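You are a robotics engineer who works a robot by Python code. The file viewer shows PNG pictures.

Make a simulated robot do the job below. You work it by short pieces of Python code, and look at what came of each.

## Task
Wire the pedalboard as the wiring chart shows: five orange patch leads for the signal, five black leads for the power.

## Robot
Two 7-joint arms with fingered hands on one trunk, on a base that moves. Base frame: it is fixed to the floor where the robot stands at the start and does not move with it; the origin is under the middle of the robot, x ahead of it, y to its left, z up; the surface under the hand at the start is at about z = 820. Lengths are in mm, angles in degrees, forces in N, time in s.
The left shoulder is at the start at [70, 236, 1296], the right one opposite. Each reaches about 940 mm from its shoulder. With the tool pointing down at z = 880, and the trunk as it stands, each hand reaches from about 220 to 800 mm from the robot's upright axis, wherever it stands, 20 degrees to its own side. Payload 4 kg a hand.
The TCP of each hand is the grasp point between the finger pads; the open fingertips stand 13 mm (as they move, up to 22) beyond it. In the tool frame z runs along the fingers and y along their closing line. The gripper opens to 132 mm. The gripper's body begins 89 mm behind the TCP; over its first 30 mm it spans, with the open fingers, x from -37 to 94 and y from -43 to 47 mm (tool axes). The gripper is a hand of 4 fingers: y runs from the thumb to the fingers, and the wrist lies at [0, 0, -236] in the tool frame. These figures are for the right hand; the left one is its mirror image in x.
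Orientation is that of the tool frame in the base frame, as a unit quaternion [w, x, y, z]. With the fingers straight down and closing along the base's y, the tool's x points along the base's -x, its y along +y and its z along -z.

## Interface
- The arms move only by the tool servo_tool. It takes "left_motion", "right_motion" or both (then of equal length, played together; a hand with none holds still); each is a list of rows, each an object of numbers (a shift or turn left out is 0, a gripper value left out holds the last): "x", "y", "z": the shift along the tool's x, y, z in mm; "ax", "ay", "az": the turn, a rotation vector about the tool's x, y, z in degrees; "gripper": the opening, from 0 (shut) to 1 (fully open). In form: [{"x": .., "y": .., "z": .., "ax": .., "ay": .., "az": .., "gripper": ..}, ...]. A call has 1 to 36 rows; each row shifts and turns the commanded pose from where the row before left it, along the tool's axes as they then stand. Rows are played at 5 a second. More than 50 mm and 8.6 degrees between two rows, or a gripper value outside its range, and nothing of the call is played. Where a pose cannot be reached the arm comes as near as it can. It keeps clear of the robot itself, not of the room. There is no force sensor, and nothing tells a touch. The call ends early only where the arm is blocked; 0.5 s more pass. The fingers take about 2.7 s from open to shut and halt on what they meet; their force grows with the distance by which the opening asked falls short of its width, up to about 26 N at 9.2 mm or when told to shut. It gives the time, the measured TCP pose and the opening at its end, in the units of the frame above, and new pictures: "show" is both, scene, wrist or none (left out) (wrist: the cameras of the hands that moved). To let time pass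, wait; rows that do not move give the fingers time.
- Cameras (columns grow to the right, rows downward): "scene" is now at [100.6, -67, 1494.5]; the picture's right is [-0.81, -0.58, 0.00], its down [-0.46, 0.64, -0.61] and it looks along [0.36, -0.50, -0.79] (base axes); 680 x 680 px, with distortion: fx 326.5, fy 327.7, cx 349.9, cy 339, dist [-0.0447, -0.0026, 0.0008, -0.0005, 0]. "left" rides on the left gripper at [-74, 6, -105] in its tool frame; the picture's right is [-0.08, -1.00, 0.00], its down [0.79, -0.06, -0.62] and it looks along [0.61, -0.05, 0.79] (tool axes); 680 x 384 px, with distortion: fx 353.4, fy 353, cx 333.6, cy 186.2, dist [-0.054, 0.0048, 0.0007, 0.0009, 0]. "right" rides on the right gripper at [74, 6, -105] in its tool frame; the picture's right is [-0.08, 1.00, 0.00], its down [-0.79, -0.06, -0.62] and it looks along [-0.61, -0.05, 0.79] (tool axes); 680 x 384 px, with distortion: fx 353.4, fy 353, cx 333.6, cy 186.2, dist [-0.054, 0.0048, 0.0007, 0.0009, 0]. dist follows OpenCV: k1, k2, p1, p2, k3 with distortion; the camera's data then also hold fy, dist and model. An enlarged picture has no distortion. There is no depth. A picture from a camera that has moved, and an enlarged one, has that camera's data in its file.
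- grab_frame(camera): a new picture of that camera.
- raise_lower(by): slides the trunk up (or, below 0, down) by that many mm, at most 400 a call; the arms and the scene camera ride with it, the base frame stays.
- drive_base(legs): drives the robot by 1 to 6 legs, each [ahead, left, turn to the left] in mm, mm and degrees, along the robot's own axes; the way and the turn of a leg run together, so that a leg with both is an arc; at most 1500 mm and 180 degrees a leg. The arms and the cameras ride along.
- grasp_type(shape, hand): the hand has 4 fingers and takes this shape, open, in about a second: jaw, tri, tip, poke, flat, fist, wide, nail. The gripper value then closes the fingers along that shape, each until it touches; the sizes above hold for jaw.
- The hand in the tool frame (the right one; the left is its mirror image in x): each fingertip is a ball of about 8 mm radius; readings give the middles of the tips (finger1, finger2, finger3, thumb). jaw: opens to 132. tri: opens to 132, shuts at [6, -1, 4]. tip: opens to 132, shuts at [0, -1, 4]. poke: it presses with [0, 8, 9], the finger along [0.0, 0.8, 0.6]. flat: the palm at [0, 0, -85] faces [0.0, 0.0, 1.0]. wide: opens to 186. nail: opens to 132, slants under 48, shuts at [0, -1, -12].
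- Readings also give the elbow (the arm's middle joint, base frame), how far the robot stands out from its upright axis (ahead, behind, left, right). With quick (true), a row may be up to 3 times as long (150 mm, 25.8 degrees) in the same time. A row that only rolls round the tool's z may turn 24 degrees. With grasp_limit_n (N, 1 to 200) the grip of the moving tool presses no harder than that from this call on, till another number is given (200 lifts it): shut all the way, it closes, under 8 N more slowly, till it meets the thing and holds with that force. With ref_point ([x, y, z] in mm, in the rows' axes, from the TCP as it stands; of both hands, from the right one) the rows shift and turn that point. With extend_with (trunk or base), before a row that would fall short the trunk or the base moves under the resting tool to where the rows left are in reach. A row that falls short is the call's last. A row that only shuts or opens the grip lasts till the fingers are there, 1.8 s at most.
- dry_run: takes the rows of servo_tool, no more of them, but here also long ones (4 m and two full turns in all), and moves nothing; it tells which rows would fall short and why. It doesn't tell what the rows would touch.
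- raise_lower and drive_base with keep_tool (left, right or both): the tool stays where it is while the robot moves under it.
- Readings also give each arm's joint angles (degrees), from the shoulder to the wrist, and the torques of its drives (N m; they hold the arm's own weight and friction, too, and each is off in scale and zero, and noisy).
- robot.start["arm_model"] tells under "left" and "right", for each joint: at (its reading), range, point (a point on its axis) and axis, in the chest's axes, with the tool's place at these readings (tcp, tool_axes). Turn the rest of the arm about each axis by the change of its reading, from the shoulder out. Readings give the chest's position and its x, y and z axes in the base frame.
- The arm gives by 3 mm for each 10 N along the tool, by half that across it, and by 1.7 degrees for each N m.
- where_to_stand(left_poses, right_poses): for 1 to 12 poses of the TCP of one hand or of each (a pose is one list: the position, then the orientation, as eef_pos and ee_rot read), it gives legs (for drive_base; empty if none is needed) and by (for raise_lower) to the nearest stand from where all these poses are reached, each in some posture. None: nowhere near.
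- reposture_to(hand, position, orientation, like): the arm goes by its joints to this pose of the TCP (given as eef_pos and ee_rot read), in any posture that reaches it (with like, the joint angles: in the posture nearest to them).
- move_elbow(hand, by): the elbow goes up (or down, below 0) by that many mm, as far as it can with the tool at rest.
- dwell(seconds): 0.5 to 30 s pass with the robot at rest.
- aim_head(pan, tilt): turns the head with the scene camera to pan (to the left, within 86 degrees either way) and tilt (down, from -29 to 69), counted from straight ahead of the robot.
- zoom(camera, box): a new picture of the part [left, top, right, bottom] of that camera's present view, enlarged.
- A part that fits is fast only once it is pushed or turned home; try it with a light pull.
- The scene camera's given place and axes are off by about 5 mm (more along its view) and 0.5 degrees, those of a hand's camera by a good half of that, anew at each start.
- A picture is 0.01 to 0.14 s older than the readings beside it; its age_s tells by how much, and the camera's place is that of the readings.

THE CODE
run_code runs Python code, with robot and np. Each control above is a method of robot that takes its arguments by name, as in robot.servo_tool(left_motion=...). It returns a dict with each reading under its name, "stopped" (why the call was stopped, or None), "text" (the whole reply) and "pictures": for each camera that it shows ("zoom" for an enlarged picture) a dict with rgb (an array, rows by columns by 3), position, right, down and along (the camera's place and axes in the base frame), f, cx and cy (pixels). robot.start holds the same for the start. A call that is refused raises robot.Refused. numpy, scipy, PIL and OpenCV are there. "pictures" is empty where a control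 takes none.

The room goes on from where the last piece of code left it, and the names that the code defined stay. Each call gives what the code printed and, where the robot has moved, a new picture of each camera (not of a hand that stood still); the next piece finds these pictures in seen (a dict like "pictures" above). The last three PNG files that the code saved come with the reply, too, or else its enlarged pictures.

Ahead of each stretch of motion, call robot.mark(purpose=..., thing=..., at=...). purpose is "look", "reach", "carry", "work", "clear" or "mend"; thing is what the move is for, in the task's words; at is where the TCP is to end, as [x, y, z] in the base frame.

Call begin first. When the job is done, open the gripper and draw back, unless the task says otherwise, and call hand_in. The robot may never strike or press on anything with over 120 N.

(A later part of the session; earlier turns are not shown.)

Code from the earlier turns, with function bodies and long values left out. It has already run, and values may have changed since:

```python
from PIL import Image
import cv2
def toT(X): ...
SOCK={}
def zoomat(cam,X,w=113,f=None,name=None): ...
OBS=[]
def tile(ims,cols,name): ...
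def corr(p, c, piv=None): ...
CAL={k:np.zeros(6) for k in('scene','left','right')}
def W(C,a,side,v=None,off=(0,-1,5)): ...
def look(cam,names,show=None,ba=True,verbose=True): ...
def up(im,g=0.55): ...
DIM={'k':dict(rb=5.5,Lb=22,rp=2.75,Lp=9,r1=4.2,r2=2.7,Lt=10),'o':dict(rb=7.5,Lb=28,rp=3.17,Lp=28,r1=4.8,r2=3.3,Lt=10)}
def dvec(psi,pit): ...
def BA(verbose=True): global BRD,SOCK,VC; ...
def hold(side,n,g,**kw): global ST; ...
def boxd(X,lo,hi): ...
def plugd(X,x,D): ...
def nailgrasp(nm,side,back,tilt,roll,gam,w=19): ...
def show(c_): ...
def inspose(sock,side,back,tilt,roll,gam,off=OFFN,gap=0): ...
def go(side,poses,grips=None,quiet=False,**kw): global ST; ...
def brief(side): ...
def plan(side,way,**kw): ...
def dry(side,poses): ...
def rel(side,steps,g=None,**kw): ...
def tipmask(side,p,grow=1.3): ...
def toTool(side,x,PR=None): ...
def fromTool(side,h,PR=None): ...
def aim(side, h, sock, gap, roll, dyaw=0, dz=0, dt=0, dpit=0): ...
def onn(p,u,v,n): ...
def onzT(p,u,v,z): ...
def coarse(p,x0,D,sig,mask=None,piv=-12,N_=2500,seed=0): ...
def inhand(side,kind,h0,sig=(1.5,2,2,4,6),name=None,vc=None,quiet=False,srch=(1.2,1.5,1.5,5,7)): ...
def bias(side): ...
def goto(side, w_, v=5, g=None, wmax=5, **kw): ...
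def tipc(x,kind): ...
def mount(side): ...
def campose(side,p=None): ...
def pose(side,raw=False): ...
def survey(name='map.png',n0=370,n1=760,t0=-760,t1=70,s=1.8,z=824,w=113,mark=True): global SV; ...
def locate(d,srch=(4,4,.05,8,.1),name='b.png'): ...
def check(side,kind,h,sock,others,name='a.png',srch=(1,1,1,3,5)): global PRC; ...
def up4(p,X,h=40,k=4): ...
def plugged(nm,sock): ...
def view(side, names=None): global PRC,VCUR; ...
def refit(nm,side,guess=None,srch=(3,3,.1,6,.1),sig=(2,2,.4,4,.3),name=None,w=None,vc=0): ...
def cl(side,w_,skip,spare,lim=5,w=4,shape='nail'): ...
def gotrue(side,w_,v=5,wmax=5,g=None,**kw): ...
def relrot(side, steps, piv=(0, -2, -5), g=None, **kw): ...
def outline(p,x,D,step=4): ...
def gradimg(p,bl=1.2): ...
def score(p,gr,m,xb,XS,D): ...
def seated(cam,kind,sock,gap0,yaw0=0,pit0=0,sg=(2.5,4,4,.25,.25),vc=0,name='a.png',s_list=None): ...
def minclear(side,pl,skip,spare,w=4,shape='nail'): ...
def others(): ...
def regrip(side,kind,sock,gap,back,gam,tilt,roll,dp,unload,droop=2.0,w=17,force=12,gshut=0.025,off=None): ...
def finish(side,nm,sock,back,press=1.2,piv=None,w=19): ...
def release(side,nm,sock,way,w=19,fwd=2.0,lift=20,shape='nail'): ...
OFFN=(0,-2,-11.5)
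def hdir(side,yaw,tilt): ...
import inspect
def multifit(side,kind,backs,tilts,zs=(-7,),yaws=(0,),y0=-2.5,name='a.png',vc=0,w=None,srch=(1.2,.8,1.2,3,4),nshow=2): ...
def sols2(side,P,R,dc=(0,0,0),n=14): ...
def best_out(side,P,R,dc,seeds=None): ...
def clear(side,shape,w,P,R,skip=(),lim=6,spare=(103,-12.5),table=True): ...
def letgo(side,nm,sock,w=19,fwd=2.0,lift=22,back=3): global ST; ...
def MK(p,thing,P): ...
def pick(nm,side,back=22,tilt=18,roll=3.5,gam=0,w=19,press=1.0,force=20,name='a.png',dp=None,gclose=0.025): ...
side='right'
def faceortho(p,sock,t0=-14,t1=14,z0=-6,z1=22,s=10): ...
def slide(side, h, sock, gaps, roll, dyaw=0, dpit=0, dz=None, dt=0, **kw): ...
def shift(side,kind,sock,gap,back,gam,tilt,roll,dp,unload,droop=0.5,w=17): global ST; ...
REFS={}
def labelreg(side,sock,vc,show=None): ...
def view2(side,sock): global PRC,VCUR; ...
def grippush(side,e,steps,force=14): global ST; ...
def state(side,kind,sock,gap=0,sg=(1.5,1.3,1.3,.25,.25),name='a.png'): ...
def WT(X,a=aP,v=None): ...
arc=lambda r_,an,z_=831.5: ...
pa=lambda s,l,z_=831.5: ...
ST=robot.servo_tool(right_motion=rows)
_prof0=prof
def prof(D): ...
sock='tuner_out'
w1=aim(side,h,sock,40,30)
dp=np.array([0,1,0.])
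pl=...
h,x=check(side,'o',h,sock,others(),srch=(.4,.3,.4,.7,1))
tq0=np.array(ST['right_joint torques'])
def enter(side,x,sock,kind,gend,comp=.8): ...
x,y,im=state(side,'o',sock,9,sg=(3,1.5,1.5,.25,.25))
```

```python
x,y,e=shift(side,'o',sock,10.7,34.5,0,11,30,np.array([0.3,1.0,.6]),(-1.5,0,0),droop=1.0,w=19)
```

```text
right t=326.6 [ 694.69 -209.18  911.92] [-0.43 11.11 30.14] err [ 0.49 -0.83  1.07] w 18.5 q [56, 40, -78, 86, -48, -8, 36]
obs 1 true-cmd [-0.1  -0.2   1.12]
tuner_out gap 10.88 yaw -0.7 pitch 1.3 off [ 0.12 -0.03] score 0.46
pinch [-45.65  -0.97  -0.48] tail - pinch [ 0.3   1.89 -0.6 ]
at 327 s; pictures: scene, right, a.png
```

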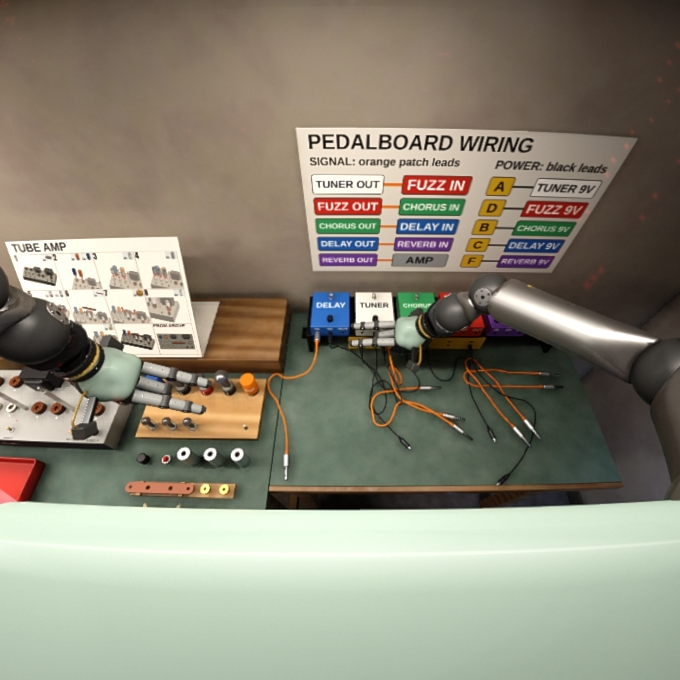

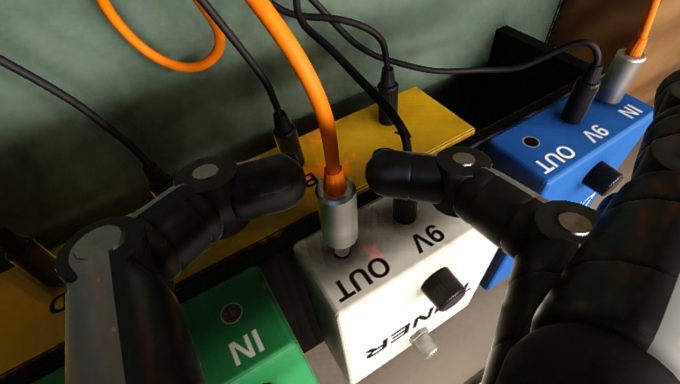

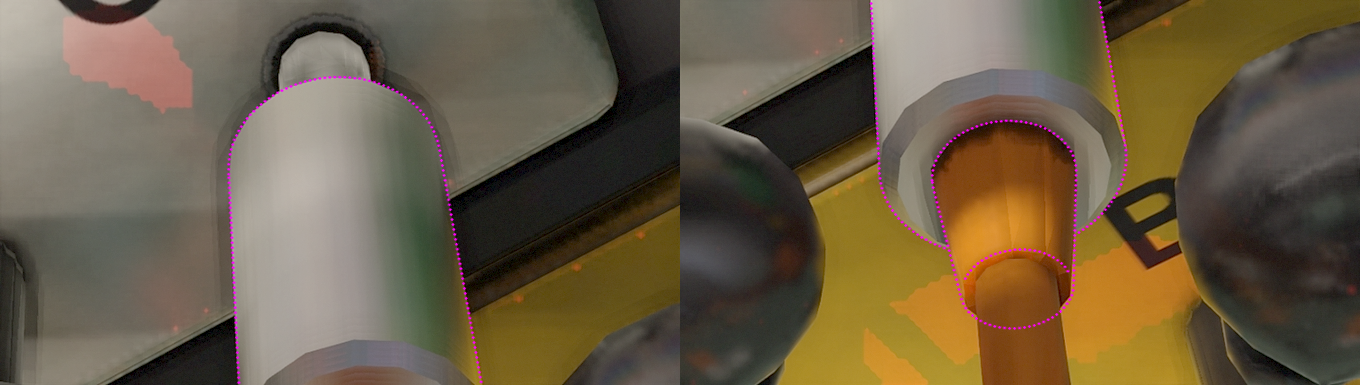

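```python
grippush(side,e,[(2.5,-.3,.9),(3.5,-.2,.7),(3.5,0,.5),(3.5,0,.5),(3,0,.7)],force=15)
x,y,im=state(side,'o',sock)
```

```text
right t=329.3 [ 704.1  -208.54  909.93] [-0.5  10.79 30.08] err [-6.41 -1.58 -3.62] w 2.1 q [56, 38, -78, 83, -49, -7, 35]
push [ 9.89  0.7   5.73 -3.72  3.71 -1.36 -0.13]
obs 1 label 0.89 (-0.4, -0.4) true-cmd [-7.44  0.15 -2.9 ]
pinch [-36.68   0.81  -1.72]
tuner_out gap -0.93 yaw -0.2 pitch -0.6 off [0.07 0.21] score 0.25
at 329 s; pictures: scene, right, a.png
```

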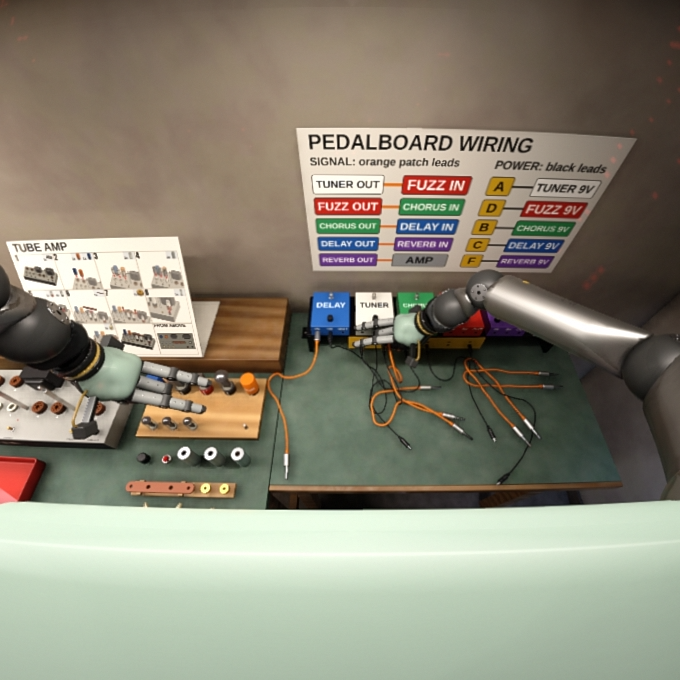

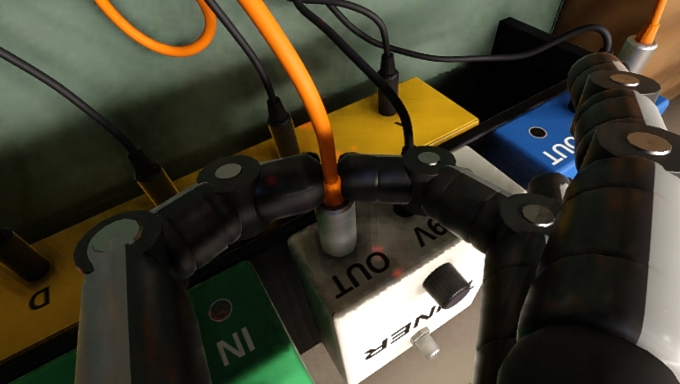

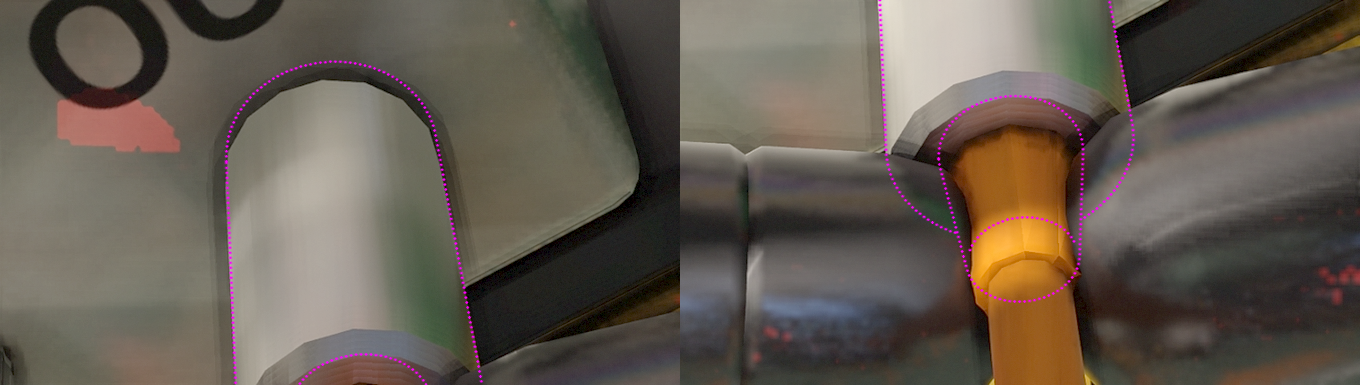

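```python
rel(side,[(0,-.6,1.9),(.5,0,.3)]);print('push',np.array(ST['right_joint torques'])-tq0)
x,y,im=state(side,'o',sock,gap=1,sg=(1,.8,.8,.2,.2))
```

```text
right t=329.8 [ 703.32 -206.51  911.31] [-0.42 10.82 30.14] err [-7.69  1.04 -4.43] w 1.3 q [56, 38, -78, 83, -49, -7, 35]
push [11.98  0.93  6.94 -3.62  4.   -1.35 -0.04]
obs 1 label 0.89 (0.1, -0.5) true-cmd [-7.52  0.64 -4.63]
pinch [-36.27   0.73  -1.27]
tuner_out gap 0.97 yaw -0.1 pitch -0.3 off [0.2  0.11] score 0.29
at 330 s; pictures: scene, a.png
```

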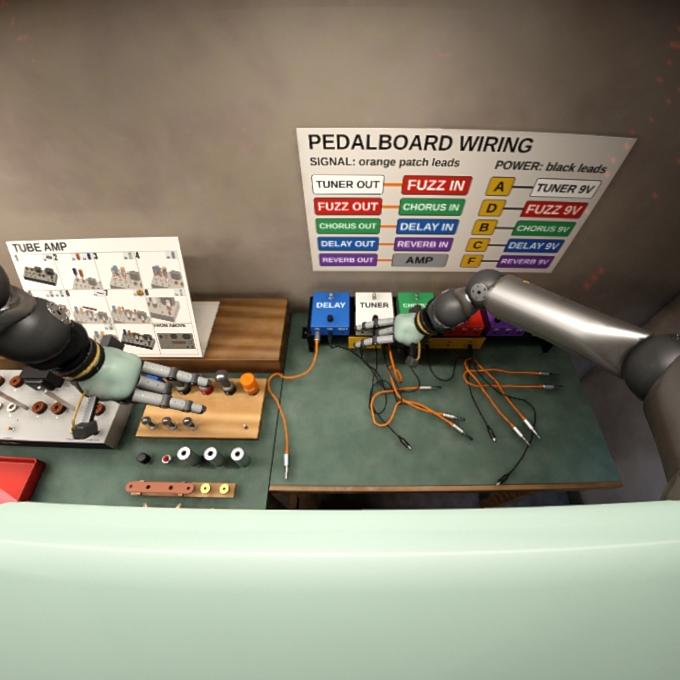

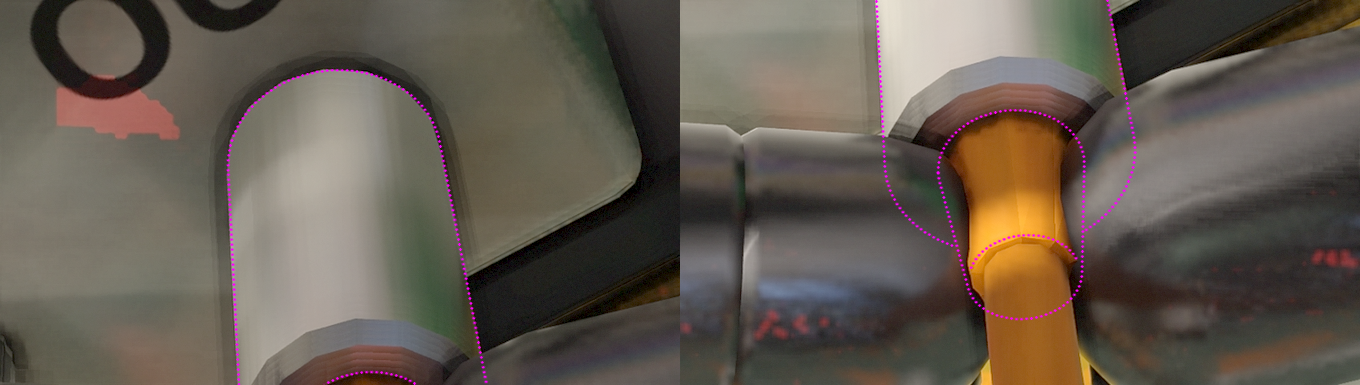

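```python
refs=[corr(o[3],CAL[o[0]]+VC[(o[0],o[1])]) for o in OBS if o[2]==sock and o[0]!='scene'];print([(o[0],o[1]) for o in OBS if o[2]==sock])
pn=corr(zoomat(side,SOCK[sock]+[0,0,7]),CAL[side]+VCUR)
p0,v0=REFS[sock];ims=[faceortho(corr(p0,CAL['scene']+VC[('scene',v0)]),sock,z0=-8)]+[faceortho(r_,sock,z0=-8) for r_ in refs[-3:]]+[faceortho(pn,sock,z0=-8)]
ims=[(255*(i/max(1,i.max()))**.8).astype(np.uint8) for i in ims]
for i in ims:
    cv2.circle(i,(140,220),70,(255,0,255),1);cv2.circle(i,(140,220),43,(0,255,255),1);cv2.line(i,(0,130),(280,130),(0,255,0),1)
tile(ims,5,'a.png');print(toT(pn['position'])-SOCK[sock])
```

```text
[('scene', 2), ('scene', 1), ('left', 5), ('scene', 14), ('left', 41), ('left', 42), ('left', 43), ('left', 44), ('left', 45), ('left', 46), ('left', 47), ('left', 48), ('left', 49), ('left', 56), ('scene', 61), ('right', 79), ('right', 80), ('right', 81)]
[-119.67  -31.22   68.76]
at 330 s; pictures: a.png
```

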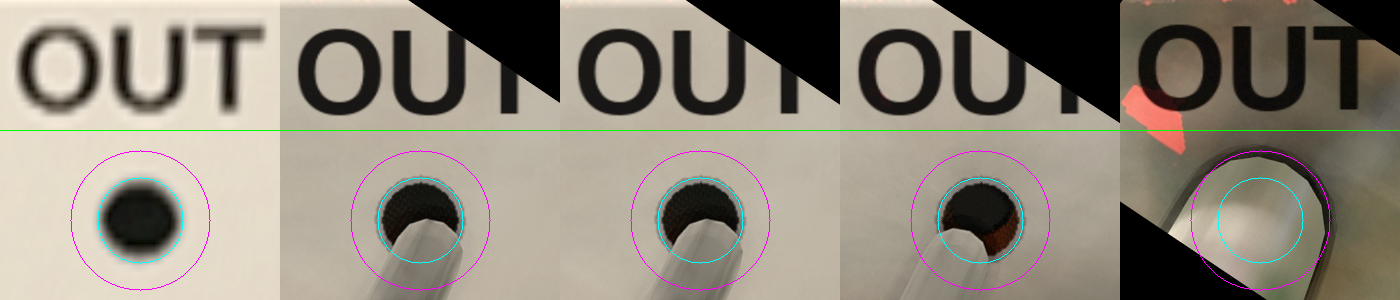

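```python
rel(side,[(-1.5,0,-.3)],g=5/132,quiet=True);hold(side,1,5/132);print('push',np.array(ST['right_joint torques'])-tq0)
def mkref(sock):
    # best stored hand-camera picture of the empty socket with its label
    c_=[o for o in OBS if o[2]==sock and o[0]!='scene' and (o[0],o[1]) in VC];best=None
    for o in c_:
        p=corr(o[3],CAL[o[0]]+VC[(o[0],o[1])]);im=faceortho(p,sock,-9,9,9,20);cov=(im.sum(2)>0).mean();dist=np.linalg.norm(toT(p['position'])-SOCK[sock])
        if cov>.9 and (best is None or dist<best[0]):best=(dist,o)
    return best
def rimgap(side,sock,kind,vc,name=None):
    pn=corr(zoomat(side,SOCK[sock]+[0,0,7]),CAL[side]+vc);im=faceortho(pn,sock,z0=-8);im=(255*(im/max(1,im.max()))**.8).astype(np.uint8)
    cv2.circle(im,(140,220),int(DIM[kind]['rb']*10-4),(255,0,255),1);cv2.line(im,(0,115),(280,115),(0,255,0),1);return im
x,y,im=state(side,'o',sock,gap=.5,sg=(1,.8,.8,.2,.2),name=None)
Image.fromarray(np.hstack([im,cv2.resize(rimgap(side,sock,'o',VCUR),(359,385))])).save('a.png')
```

```text
right t=331.2 [ 708.94 -210.27  913.03] [-0.6  11.12 30.13] err [-0.57 -2.72 -2.42] w 7.5 q [57, 38, -78, 83, -49, -7, 35]
push [ 3.36 -2.02  1.72  0.27  1.05  0.34 -0.08]
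obs 1 label 0.89 (0.0, -0.5) true-cmd [-0.64 -1.86 -1.19]
pinch [-30.98  -1.78   1.88]
tuner_out gap 1.07 yaw -1.1 pitch 0.2 off [0.41 0.2 ] score 0.28
at 331 s; pictures: scene, right, a.png
```

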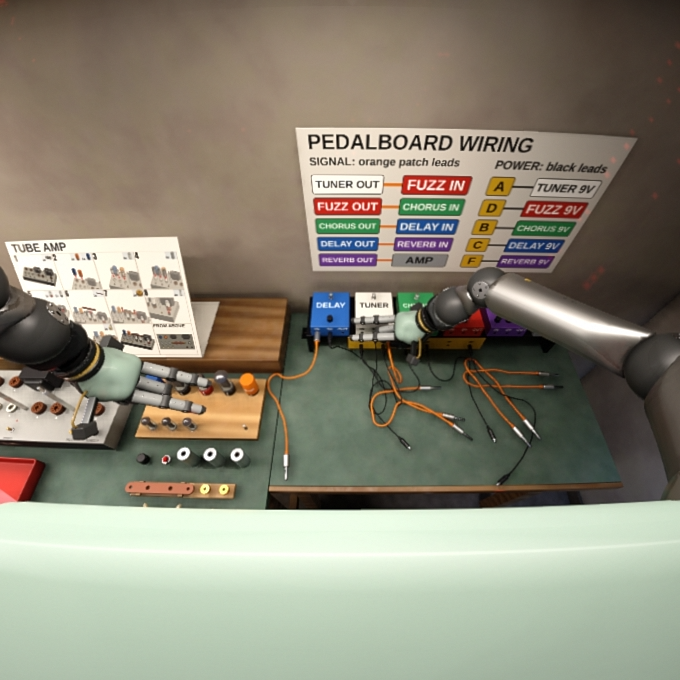

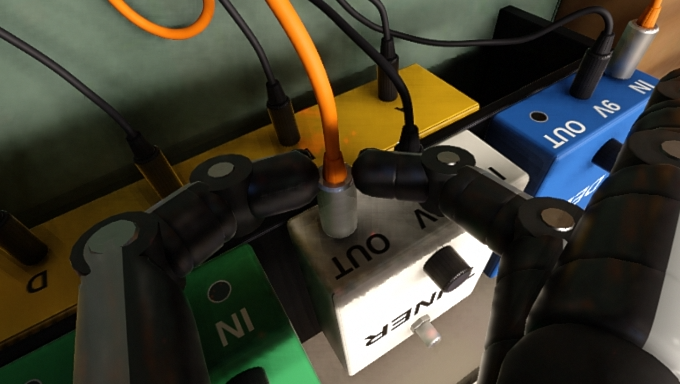

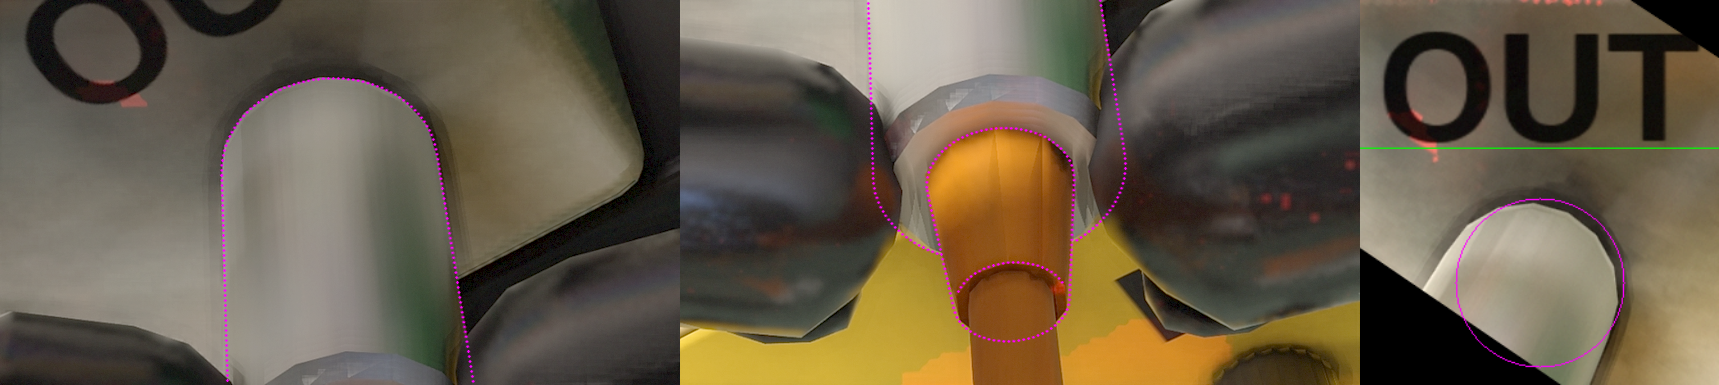

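```python
rel(side,[(-.5,.8,0)],g=0.0,quiet=True,grasp_limit_n=15);hold(side,1,0.0);print('closed',np.array(ST['right_joint torques'])-tq0)
rel(side,[(2,0,.7),(2,0,.7)]);print('push',np.array(ST['right_joint torques'])-tq0)
x,y,im=state(side,'o',sock,gap=.5,sg=(1,.8,.8,.2,.2),name=None)
Image.fromarray(np.hstack([im,cv2.resize(rimgap(side,sock,'o',VCUR),(359,385))])).save('a.png')
```

```text
right t=332.6 [ 707.81 -208.19  913.09] [-0.57 11.11 30.1 ] err [-1.19 -1.44 -2.36] w 7.3 q [57, 38, -78, 83, -49, -7, 35]
closed [ 3.74 -2.24  2.22  0.77  1.23  0.49 -0.06]
right t=333.3 [ 708.74 -208.66  913.12] [-0.61 10.98 30.12] err [-4.27 -1.9  -3.72] w 7.0 q [57, 38, -78, 82, -50, -6, 35]
push [ 7.72 -2.61  4.43 -0.01  2.51  0.2  -0.03]
obs 1 label 0.89 (0.0, -0.6) true-cmd [-3.78 -1.86 -2.86]
pinch [-30.58  -0.99   1.63]
tuner_out gap 1.12 yaw -1.3 pitch -0.0 off [0.45 0.15] score 0.23
at 333 s; pictures: scene, a.png
```

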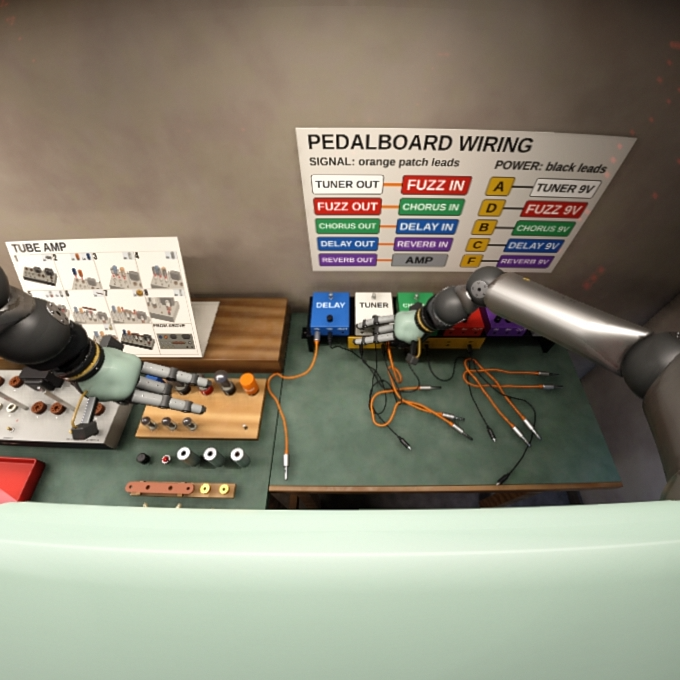

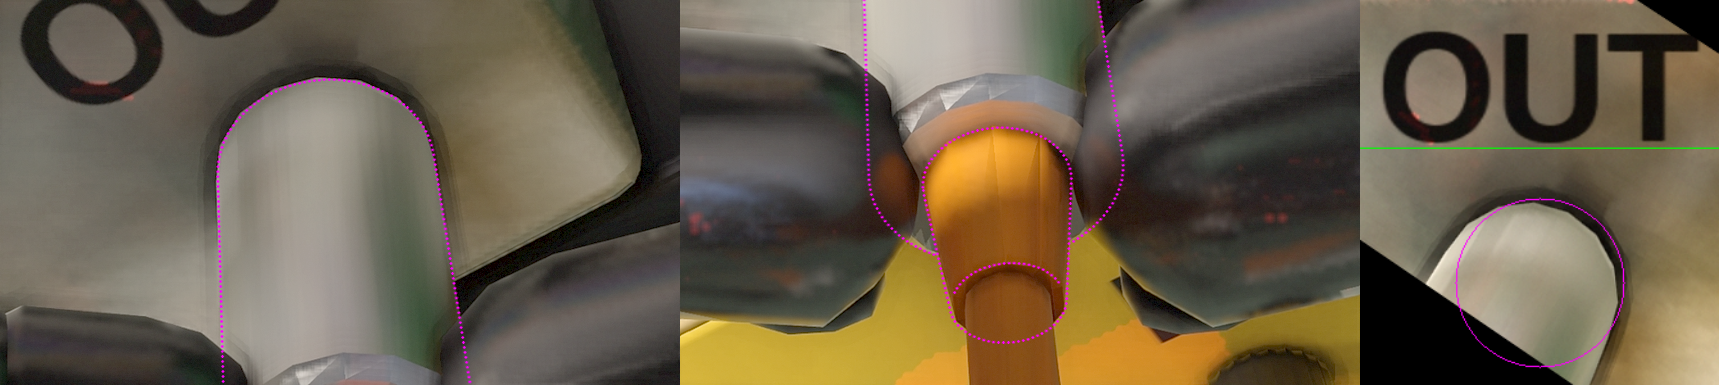

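```python
rel(side,[(1.5,-1.6,.4),(2,-.3,.8)],g=0.0,grasp_limit_n=22);print('push',np.array(ST['right_joint torques'])-tq0)
x,y,im=state(side,'o',sock,gap=.5,sg=(1,.8,.8,.2,.2),name=None)
Image.fromarray(np.hstack([im,cv2.resize(rimgap(side,sock,'o',VCUR),(359,385))])).save('a.png')
```

```text
right t=333.9 [ 709.62 -209.54  912.04] [-0.53 10.8  30.08] err [-6.88 -0.88 -6.  ] w 6.9 q [57, 38, -78, 82, -50, -6, 35]
push [10.86 -1.34  6.43 -1.45  3.79 -0.47 -0.09]
obs 1 label 0.88 (-0.1, -0.6) true-cmd [-6.57  0.04 -4.28]
pinch [-29.81  -1.03   1.45]
tuner_out gap 0.72 yaw -1.1 pitch 0.2 off [0.49 0.18] score 0.23
at 334 s; pictures: scene, a.png
```

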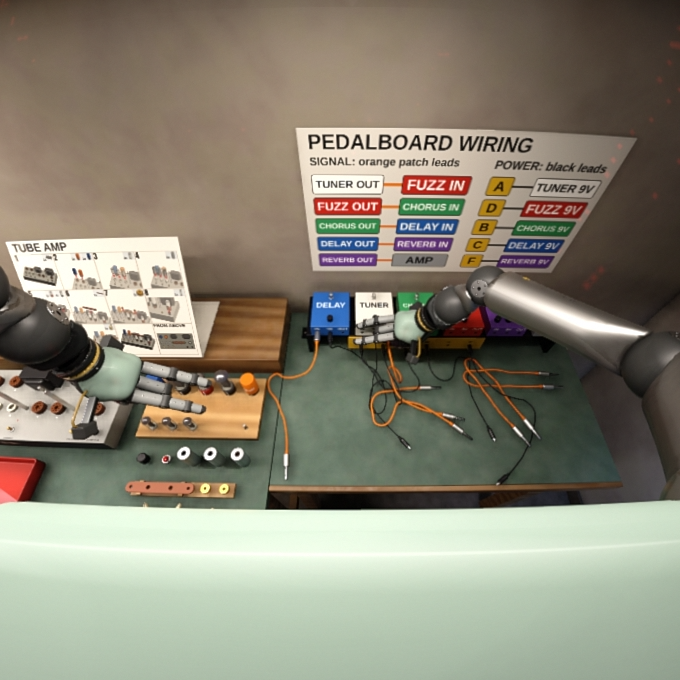

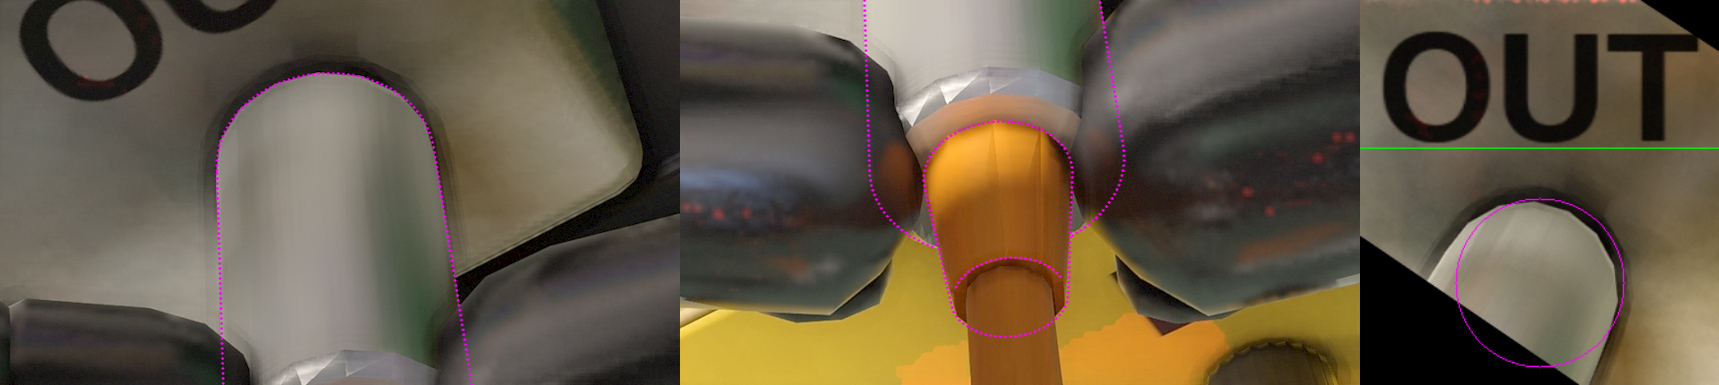

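```python
pn=zoomat(side,SOCK['delay_in']-[12,15,0],113)
fl_=robot.grab_frame(camera='left')['pictures']['left'];pl_=zoomat('left',SOCK['delay_in']-[12,15,0],60)
ps_=zoomat('scene',SOCK['tuner_out']-[12,0,0],50);ps2=zoomat('scene',SOCK['delay_in']-[12,15,0],50)
tile([up(pn['rgb'],.8),up(pl_['rgb'],.8) if pl_ else up(pn['rgb'])],2,'a.png');tile([ps_['rgb'],ps2['rgb']],2,'b.png')
```

```text
at 334 s; pictures: a.png, b.png
```

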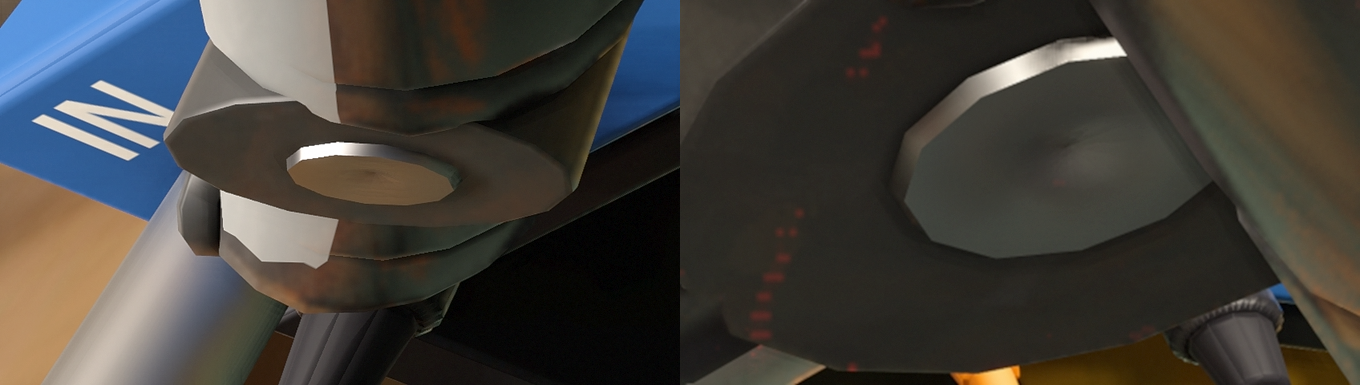

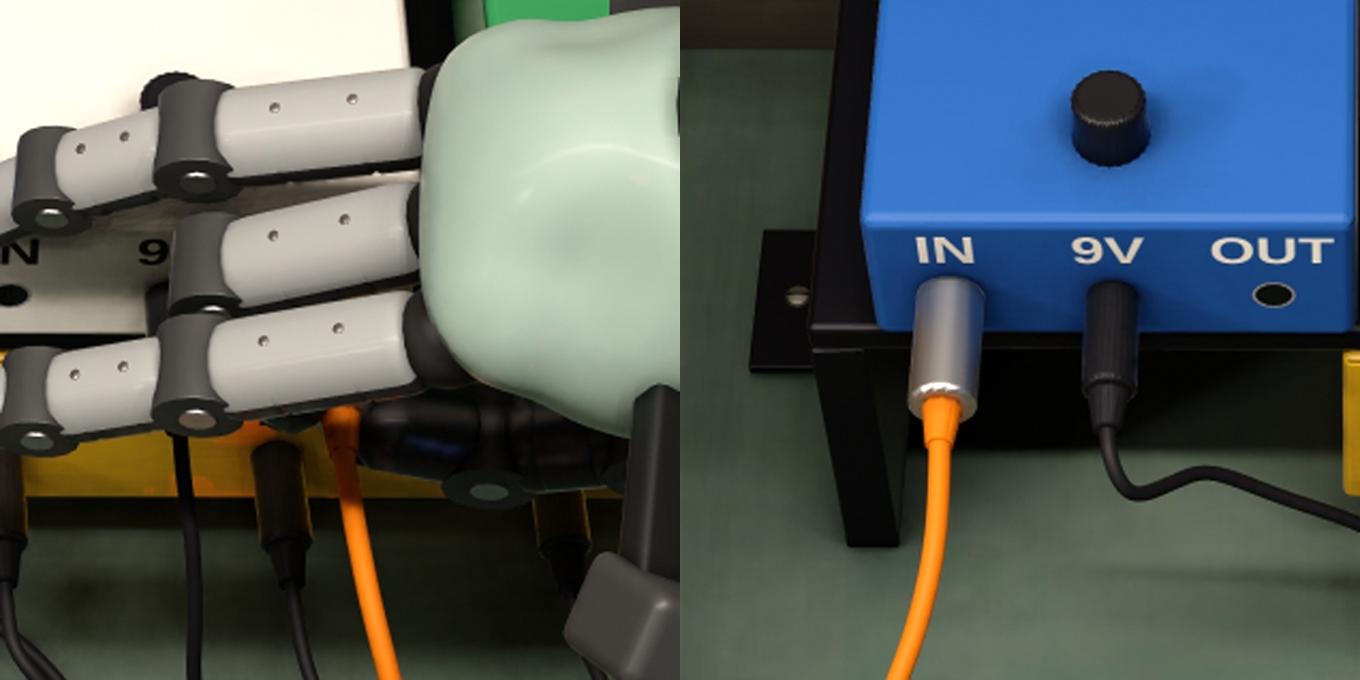

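```python
rel(side,[(-4,.2,-2),(-4,.2,-2)]);print('pull',np.array(ST['right_joint torques'])-tq0)
x,y,im=state(side,'o',sock,gap=.7,sg=(1,.8,.8,.2,.2),name=None)
letgo(side,'o3b','tuner_out',w=20,fwd=1.0,lift=24,back=12)
survey('map.png',400,745,-520,-100,2.4,mark=False)
pn=zoomat(side,SOCK[sock]-[8,0,0],113);Image.fromarray(up(pn['rgb'],.8)).save('a.png')
x,y,im=state(side,'o',sock,gap=.7,sg=(1,.8,.8,.2,.2),name='a.png')
```

```text
right t=334.5 [ 710.59 -208.67  913.51] [-0.51 11.22 30.21] err [ 2.08 -0.41 -0.54] w 6.9 q [57, 38, -78, 83, -49, -7, 35]
pull [ 2.5  -1.23  1.82  0.38  1.08  0.14 -0.07]
obs 1 label 0.88 (0.3, -0.3) true-cmd [ 1.47 -0.31 -0.99]
pinch [-29.85  -0.94   0.73]
tuner_out gap 0.77 yaw -0.9 pitch -0.2 off [0.44 0.08] score 0.24
right t=336.8 [ 695.33 -219.59  935.74] [-0.51 11.26 30.3 ] err [2.46 0.42 1.29] w 20.0 q [57, 42, -76, 90, -51, -8, 38]
obs 3 label 0.90 (-0.1, -0.4) true-cmd [1.26 0.04 2.06]
pinch [-45.71 -12.37  24.15]
tuner_out gap 1.60 yaw -1.2 pitch 0.4 off [0.35 0.15] score 0.47
at 337 s; pictures: scene, right, map.png, a.png
```

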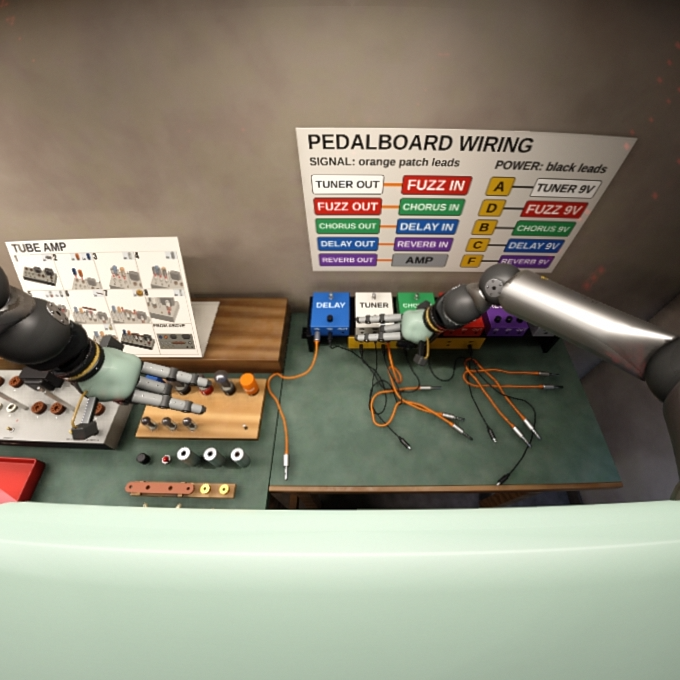

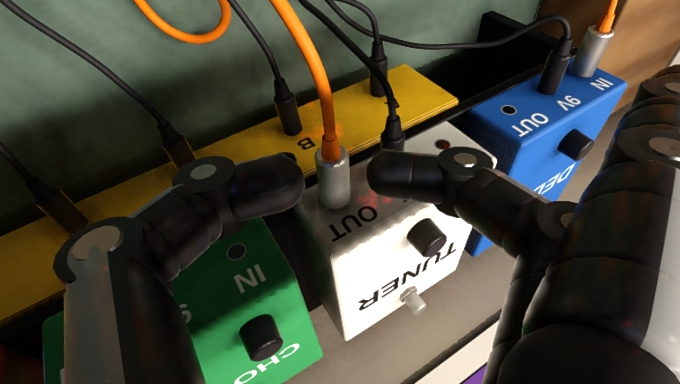

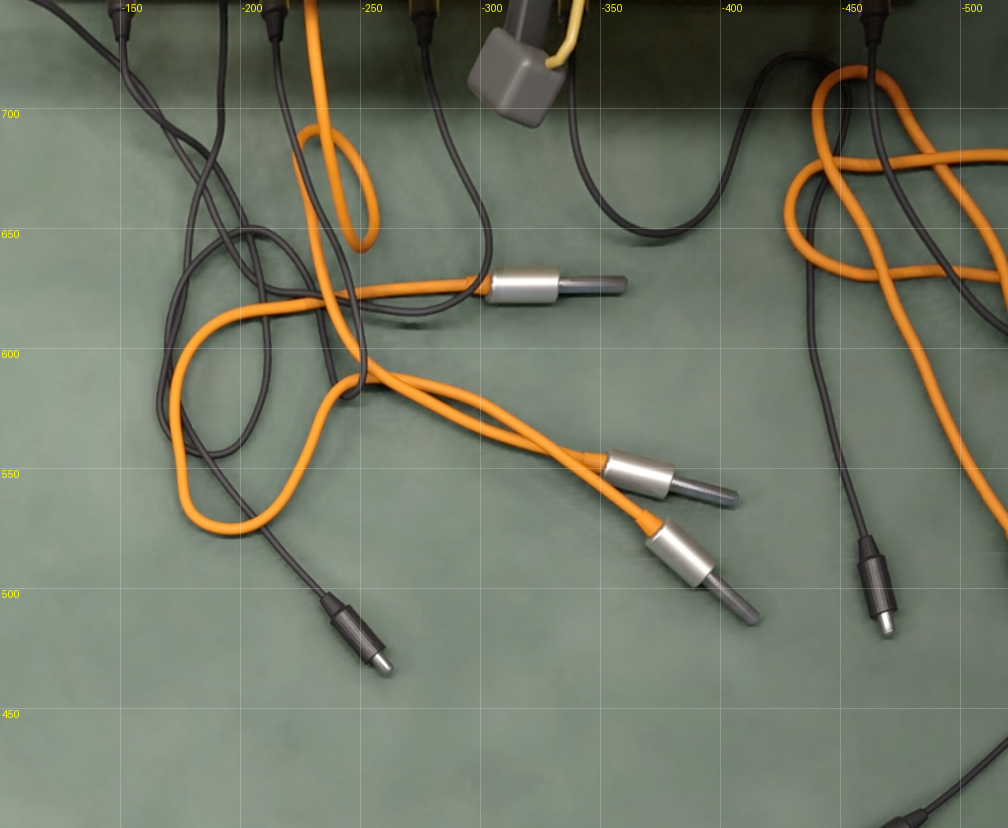

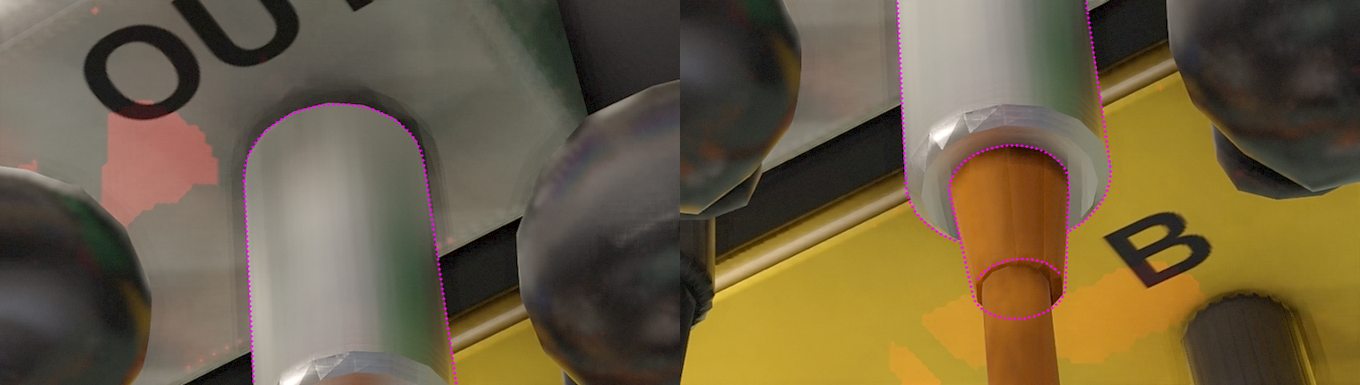

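```python
v=look(side,others(),verbose=False);vc=VC[(side,v)];print([o[2] for o in OBS if o[1]==v])
ims=[]
for s,k_ in (('delay_in','o'),('delay_9v','k'),('tuner_out','o')):
    try:print(s,labelreg(side,s,vc)[1:])
    except Exception as e:print(e)
    x,y,im=seated(side,k_,s,.5,0,0,sg=(1.2,1.2,1.2,.25,.25),vc=vc,s_list=(-8,),name=None);ims.append(im)
    p_=zoomat(side,SOCK[s]-[3,0,0],60);ims.append(up(p_['rgb'],.8))
tile(ims,2,'a.png')
```

```text
['delay_out', 'tuner_in', 'chorus_in']
delay_in (0.934516966342926, (-0.4, -0.2))
delay_in gap 0.31 yaw -1.1 pitch -0.2 off [0.21 0.19] score 0.67
delay_9v (0.9731095433235168, (-0.3, -0.3))
delay_9v gap 0.51 yaw 0.4 pitch 1.0 off [-0.15 -0.1 ] score 0.59
tuner_out (0.899757981300354, (-0.1, -0.4))
tuner_out gap 1.53 yaw -1.3 pitch 0.5 off [ 0.26 -0.03] score 0.50
at 337 s; pictures: a.png
```

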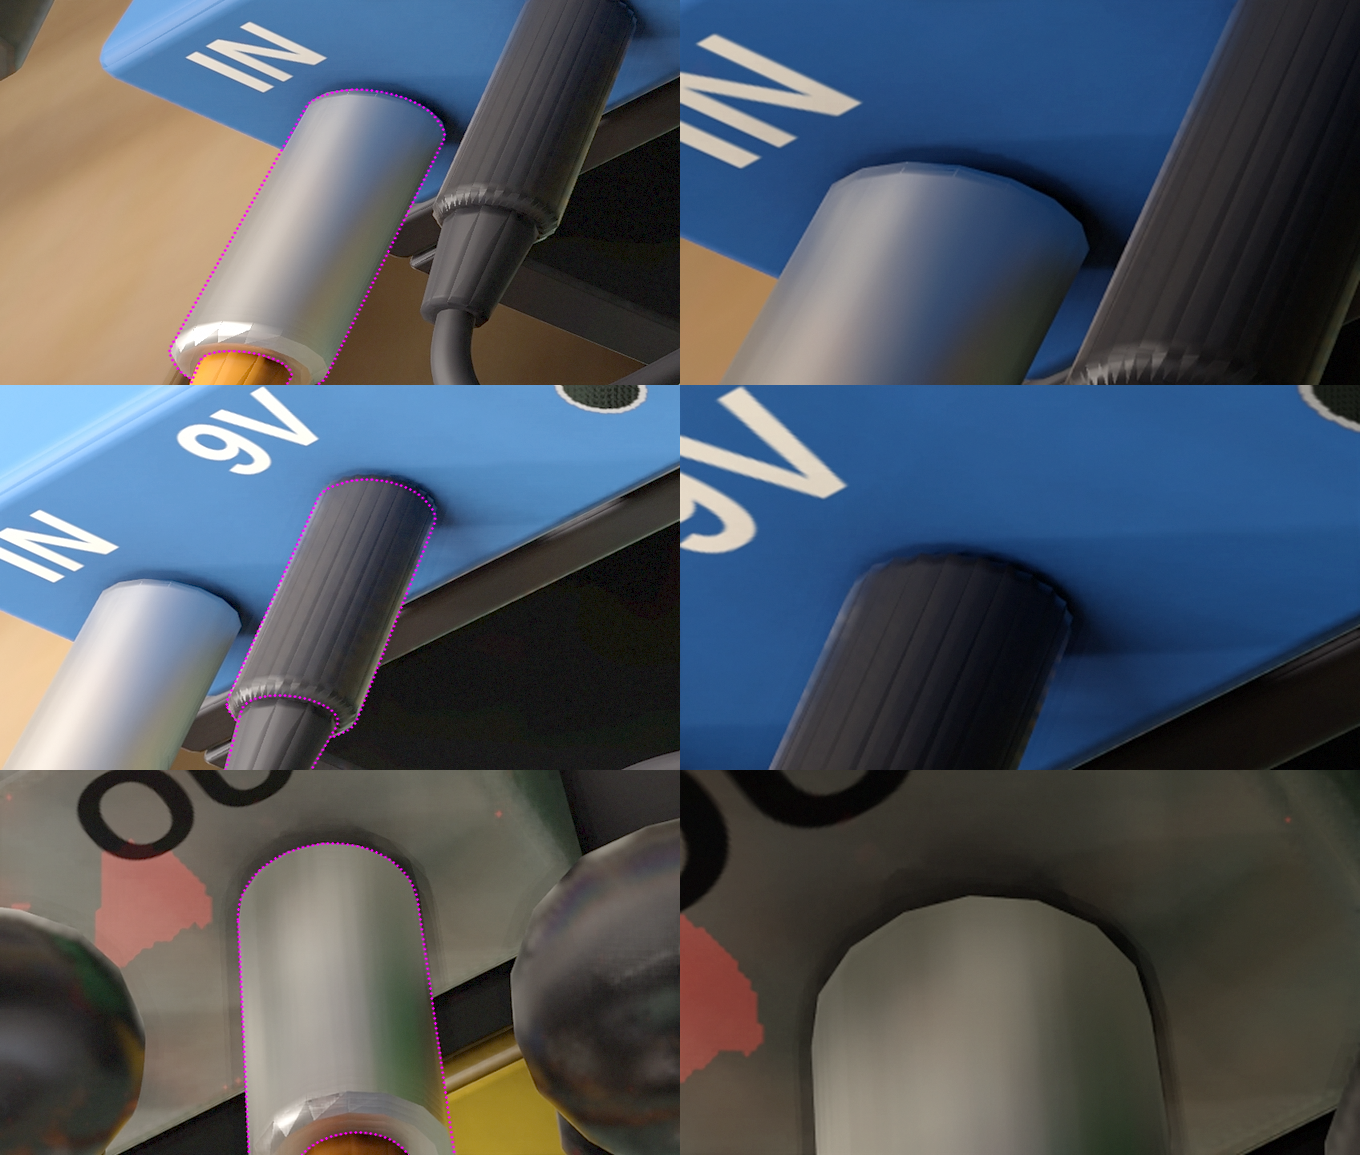

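```python
locate({'o2b':(503,-392,-133),'o3a':(542,-378,-105),'o2a':(625,-331,-90),'k3b':(471,-257,-140)},srch=(3,3,.05,5,.1))
for bk in (7,12,16):
  for gm in (-25,-15,0):
    C,a,P,R=nailgrasp('o2b','right',bk,15,4.5,gm,23);m,q=best_out('right',P,R,(0,0,0));print(bk,gm,np.round(C),show(clear('right','nail',23,P,R,['o2b'],5)),round(m),np.round(q)[6])
```

```text
o2b [ 504.54 -393.    826.96 -132.44    0.  ] (108, 0.34) 0.73
o3a [ 543.44 -377.27  826.99 -104.38   -0.03] (101, 0.4) 0.79
o2a [ 625.34 -330.66  826.98  -89.81   -0.04] (91, 0.07) 0.75
k3b [ 471.38 -256.36  825.61 -138.5    -0.03] (66, 0.44) 0.75
7 -25 [ 509. -388.  831.] {'ftip/mat': 4.0} 19 -141.0
7 -15 [ 509. -388.  831.] {'ftip/mat': 4.0} 16 -148.0
7 0 [ 509. -388.  831.] {'fdist/o3a': -0.7, 'ftip/o3a': 2.4, 'fmid/o3a': 3.8, 'ftip/mat': 4.0} 12 -158.0
12 -25 [ 513. -384.  831.] {'ftip/mat': 4.0} 19 -141.0
12 -15 [ 513. -384.  831.] {'fdist/o3a': 1.2, 'ftip/o3a': 3.2, 'ftip/mat': 4.0} 16 -148.0
12 0 [ 513. -384.  831.] {'fdist/o3a': -1.8, 'ftip/o3a': 0.2, 'fmid/o3a': 3.3, 'ftip/mat': 4.0} 12 -158.0
16 -25 [ 515. -381.  831.] {'fdist/o3a': 2.2, 'ftip/o3a': 3.9, 'ftip/mat': 4.0} 19 -141.0
16 -15 [ 515. -381.  831.] {'fdist/o3a': -1.1, 'ftip/o3a': 1.4, 'fmid/o3a': 3.9, 'ftip/mat': 4.0} 16 -148.0
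16 0 [ 515. -381.  831.] {'fdist/o3a': -1.8, 'ftip/o3a': -1.4, 'ftip/mat': 4.0, 'fmid/o3a': 4.2} 12 -158.0
at 337 s; pictures: b.png
```

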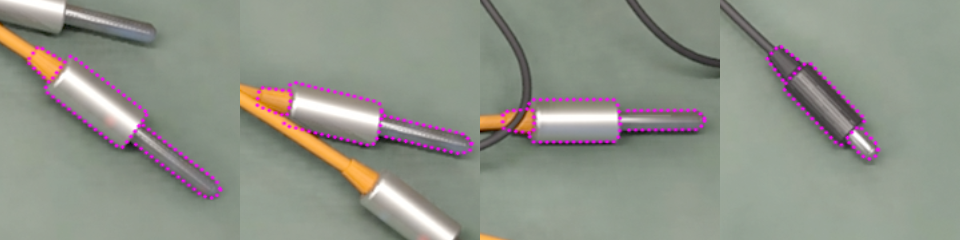

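```python
C,a,P,R=nailgrasp('o2b',side,15.5,15,4.5,-25,25);a=(a[0]+360,a[1],a[2]);dp=np.array([3,1.5,0])
pl=plan(side,[([640,-260,975],40,12,22,30),([560,-350,925],135,13,8,30),W(C+[0,0,38]-dp,a,side,20,OFFN)]);print(len(pl),dry(side,pl),minclear(side,pl,[],(103,-12),22))
MK('reach','orange lead for CHORUS IN',P);go(side,pl,[25/132]*len(pl))
x,im=refit('o2b',side,name='a.png');xc,_=refit('o3a',side)
vs=look('scene',others(),verbose=False);ims=[]
for s,k_ in (('delay_in','o'),('tuner_out','o'),('delay_9v','k'),('tuner_9v','k')):
    seated('scene',k_,s,0.3,sg=(1.5,1.5,1.5,.2,.2),vc=VC[('scene',vs)],name=None,s_list=(-10,))
ims=[zoomat('scene',SOCK[s]-[8,0,0],36)['rgb'] for s in('delay_in','tuner_out')];tile(ims,2,'b.png')
```

```text
27 every row is in reach [29.5, 30, 30, 30, 30, 30, 30, 30, 30, 30, 30, 30, 30, 30, 30, 30, 30, 30, 30, 30, 30, 30, 30, 30, 30, 30, 29.5]
right t=342.5 [ 509.76 -384.37  856.15] [-157.51   15.25    4.2 ] err [-0.59  2.48 -1.61] w 23.5 q [81, 35, -124, 97, -66, -6, -139]
o2b [ 501.64 -393.74  827.29 -125.26   -0.25] moved [-2.9  -0.74  0.33  7.18 -0.25] (216, 0.52) 0.58
o3a [ 541.1  -376.63  826.39 -104.6     0.14] moved [-2.34  0.64 -0.6  -0.22  0.17] (179, 0.48) 0.50
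delay_in gap -0.09 yaw 0.2 pitch -0.1 off [-0.02  0.02] score 0.91
tuner_out gap 0.29 yaw -0.9 pitch 1.1 off [0.   0.04] score 0.76
delay_9v gap 0.49 yaw 0.0 pitch 0.1 off [-0.05 -0.1 ] score 0.76
tuner_9v gap -0.15 yaw -0.2 pitch -0.1 off [ 0.01 -0.03] score 0.84
at 343 s; pictures: scene, right, a.png, b.png
```

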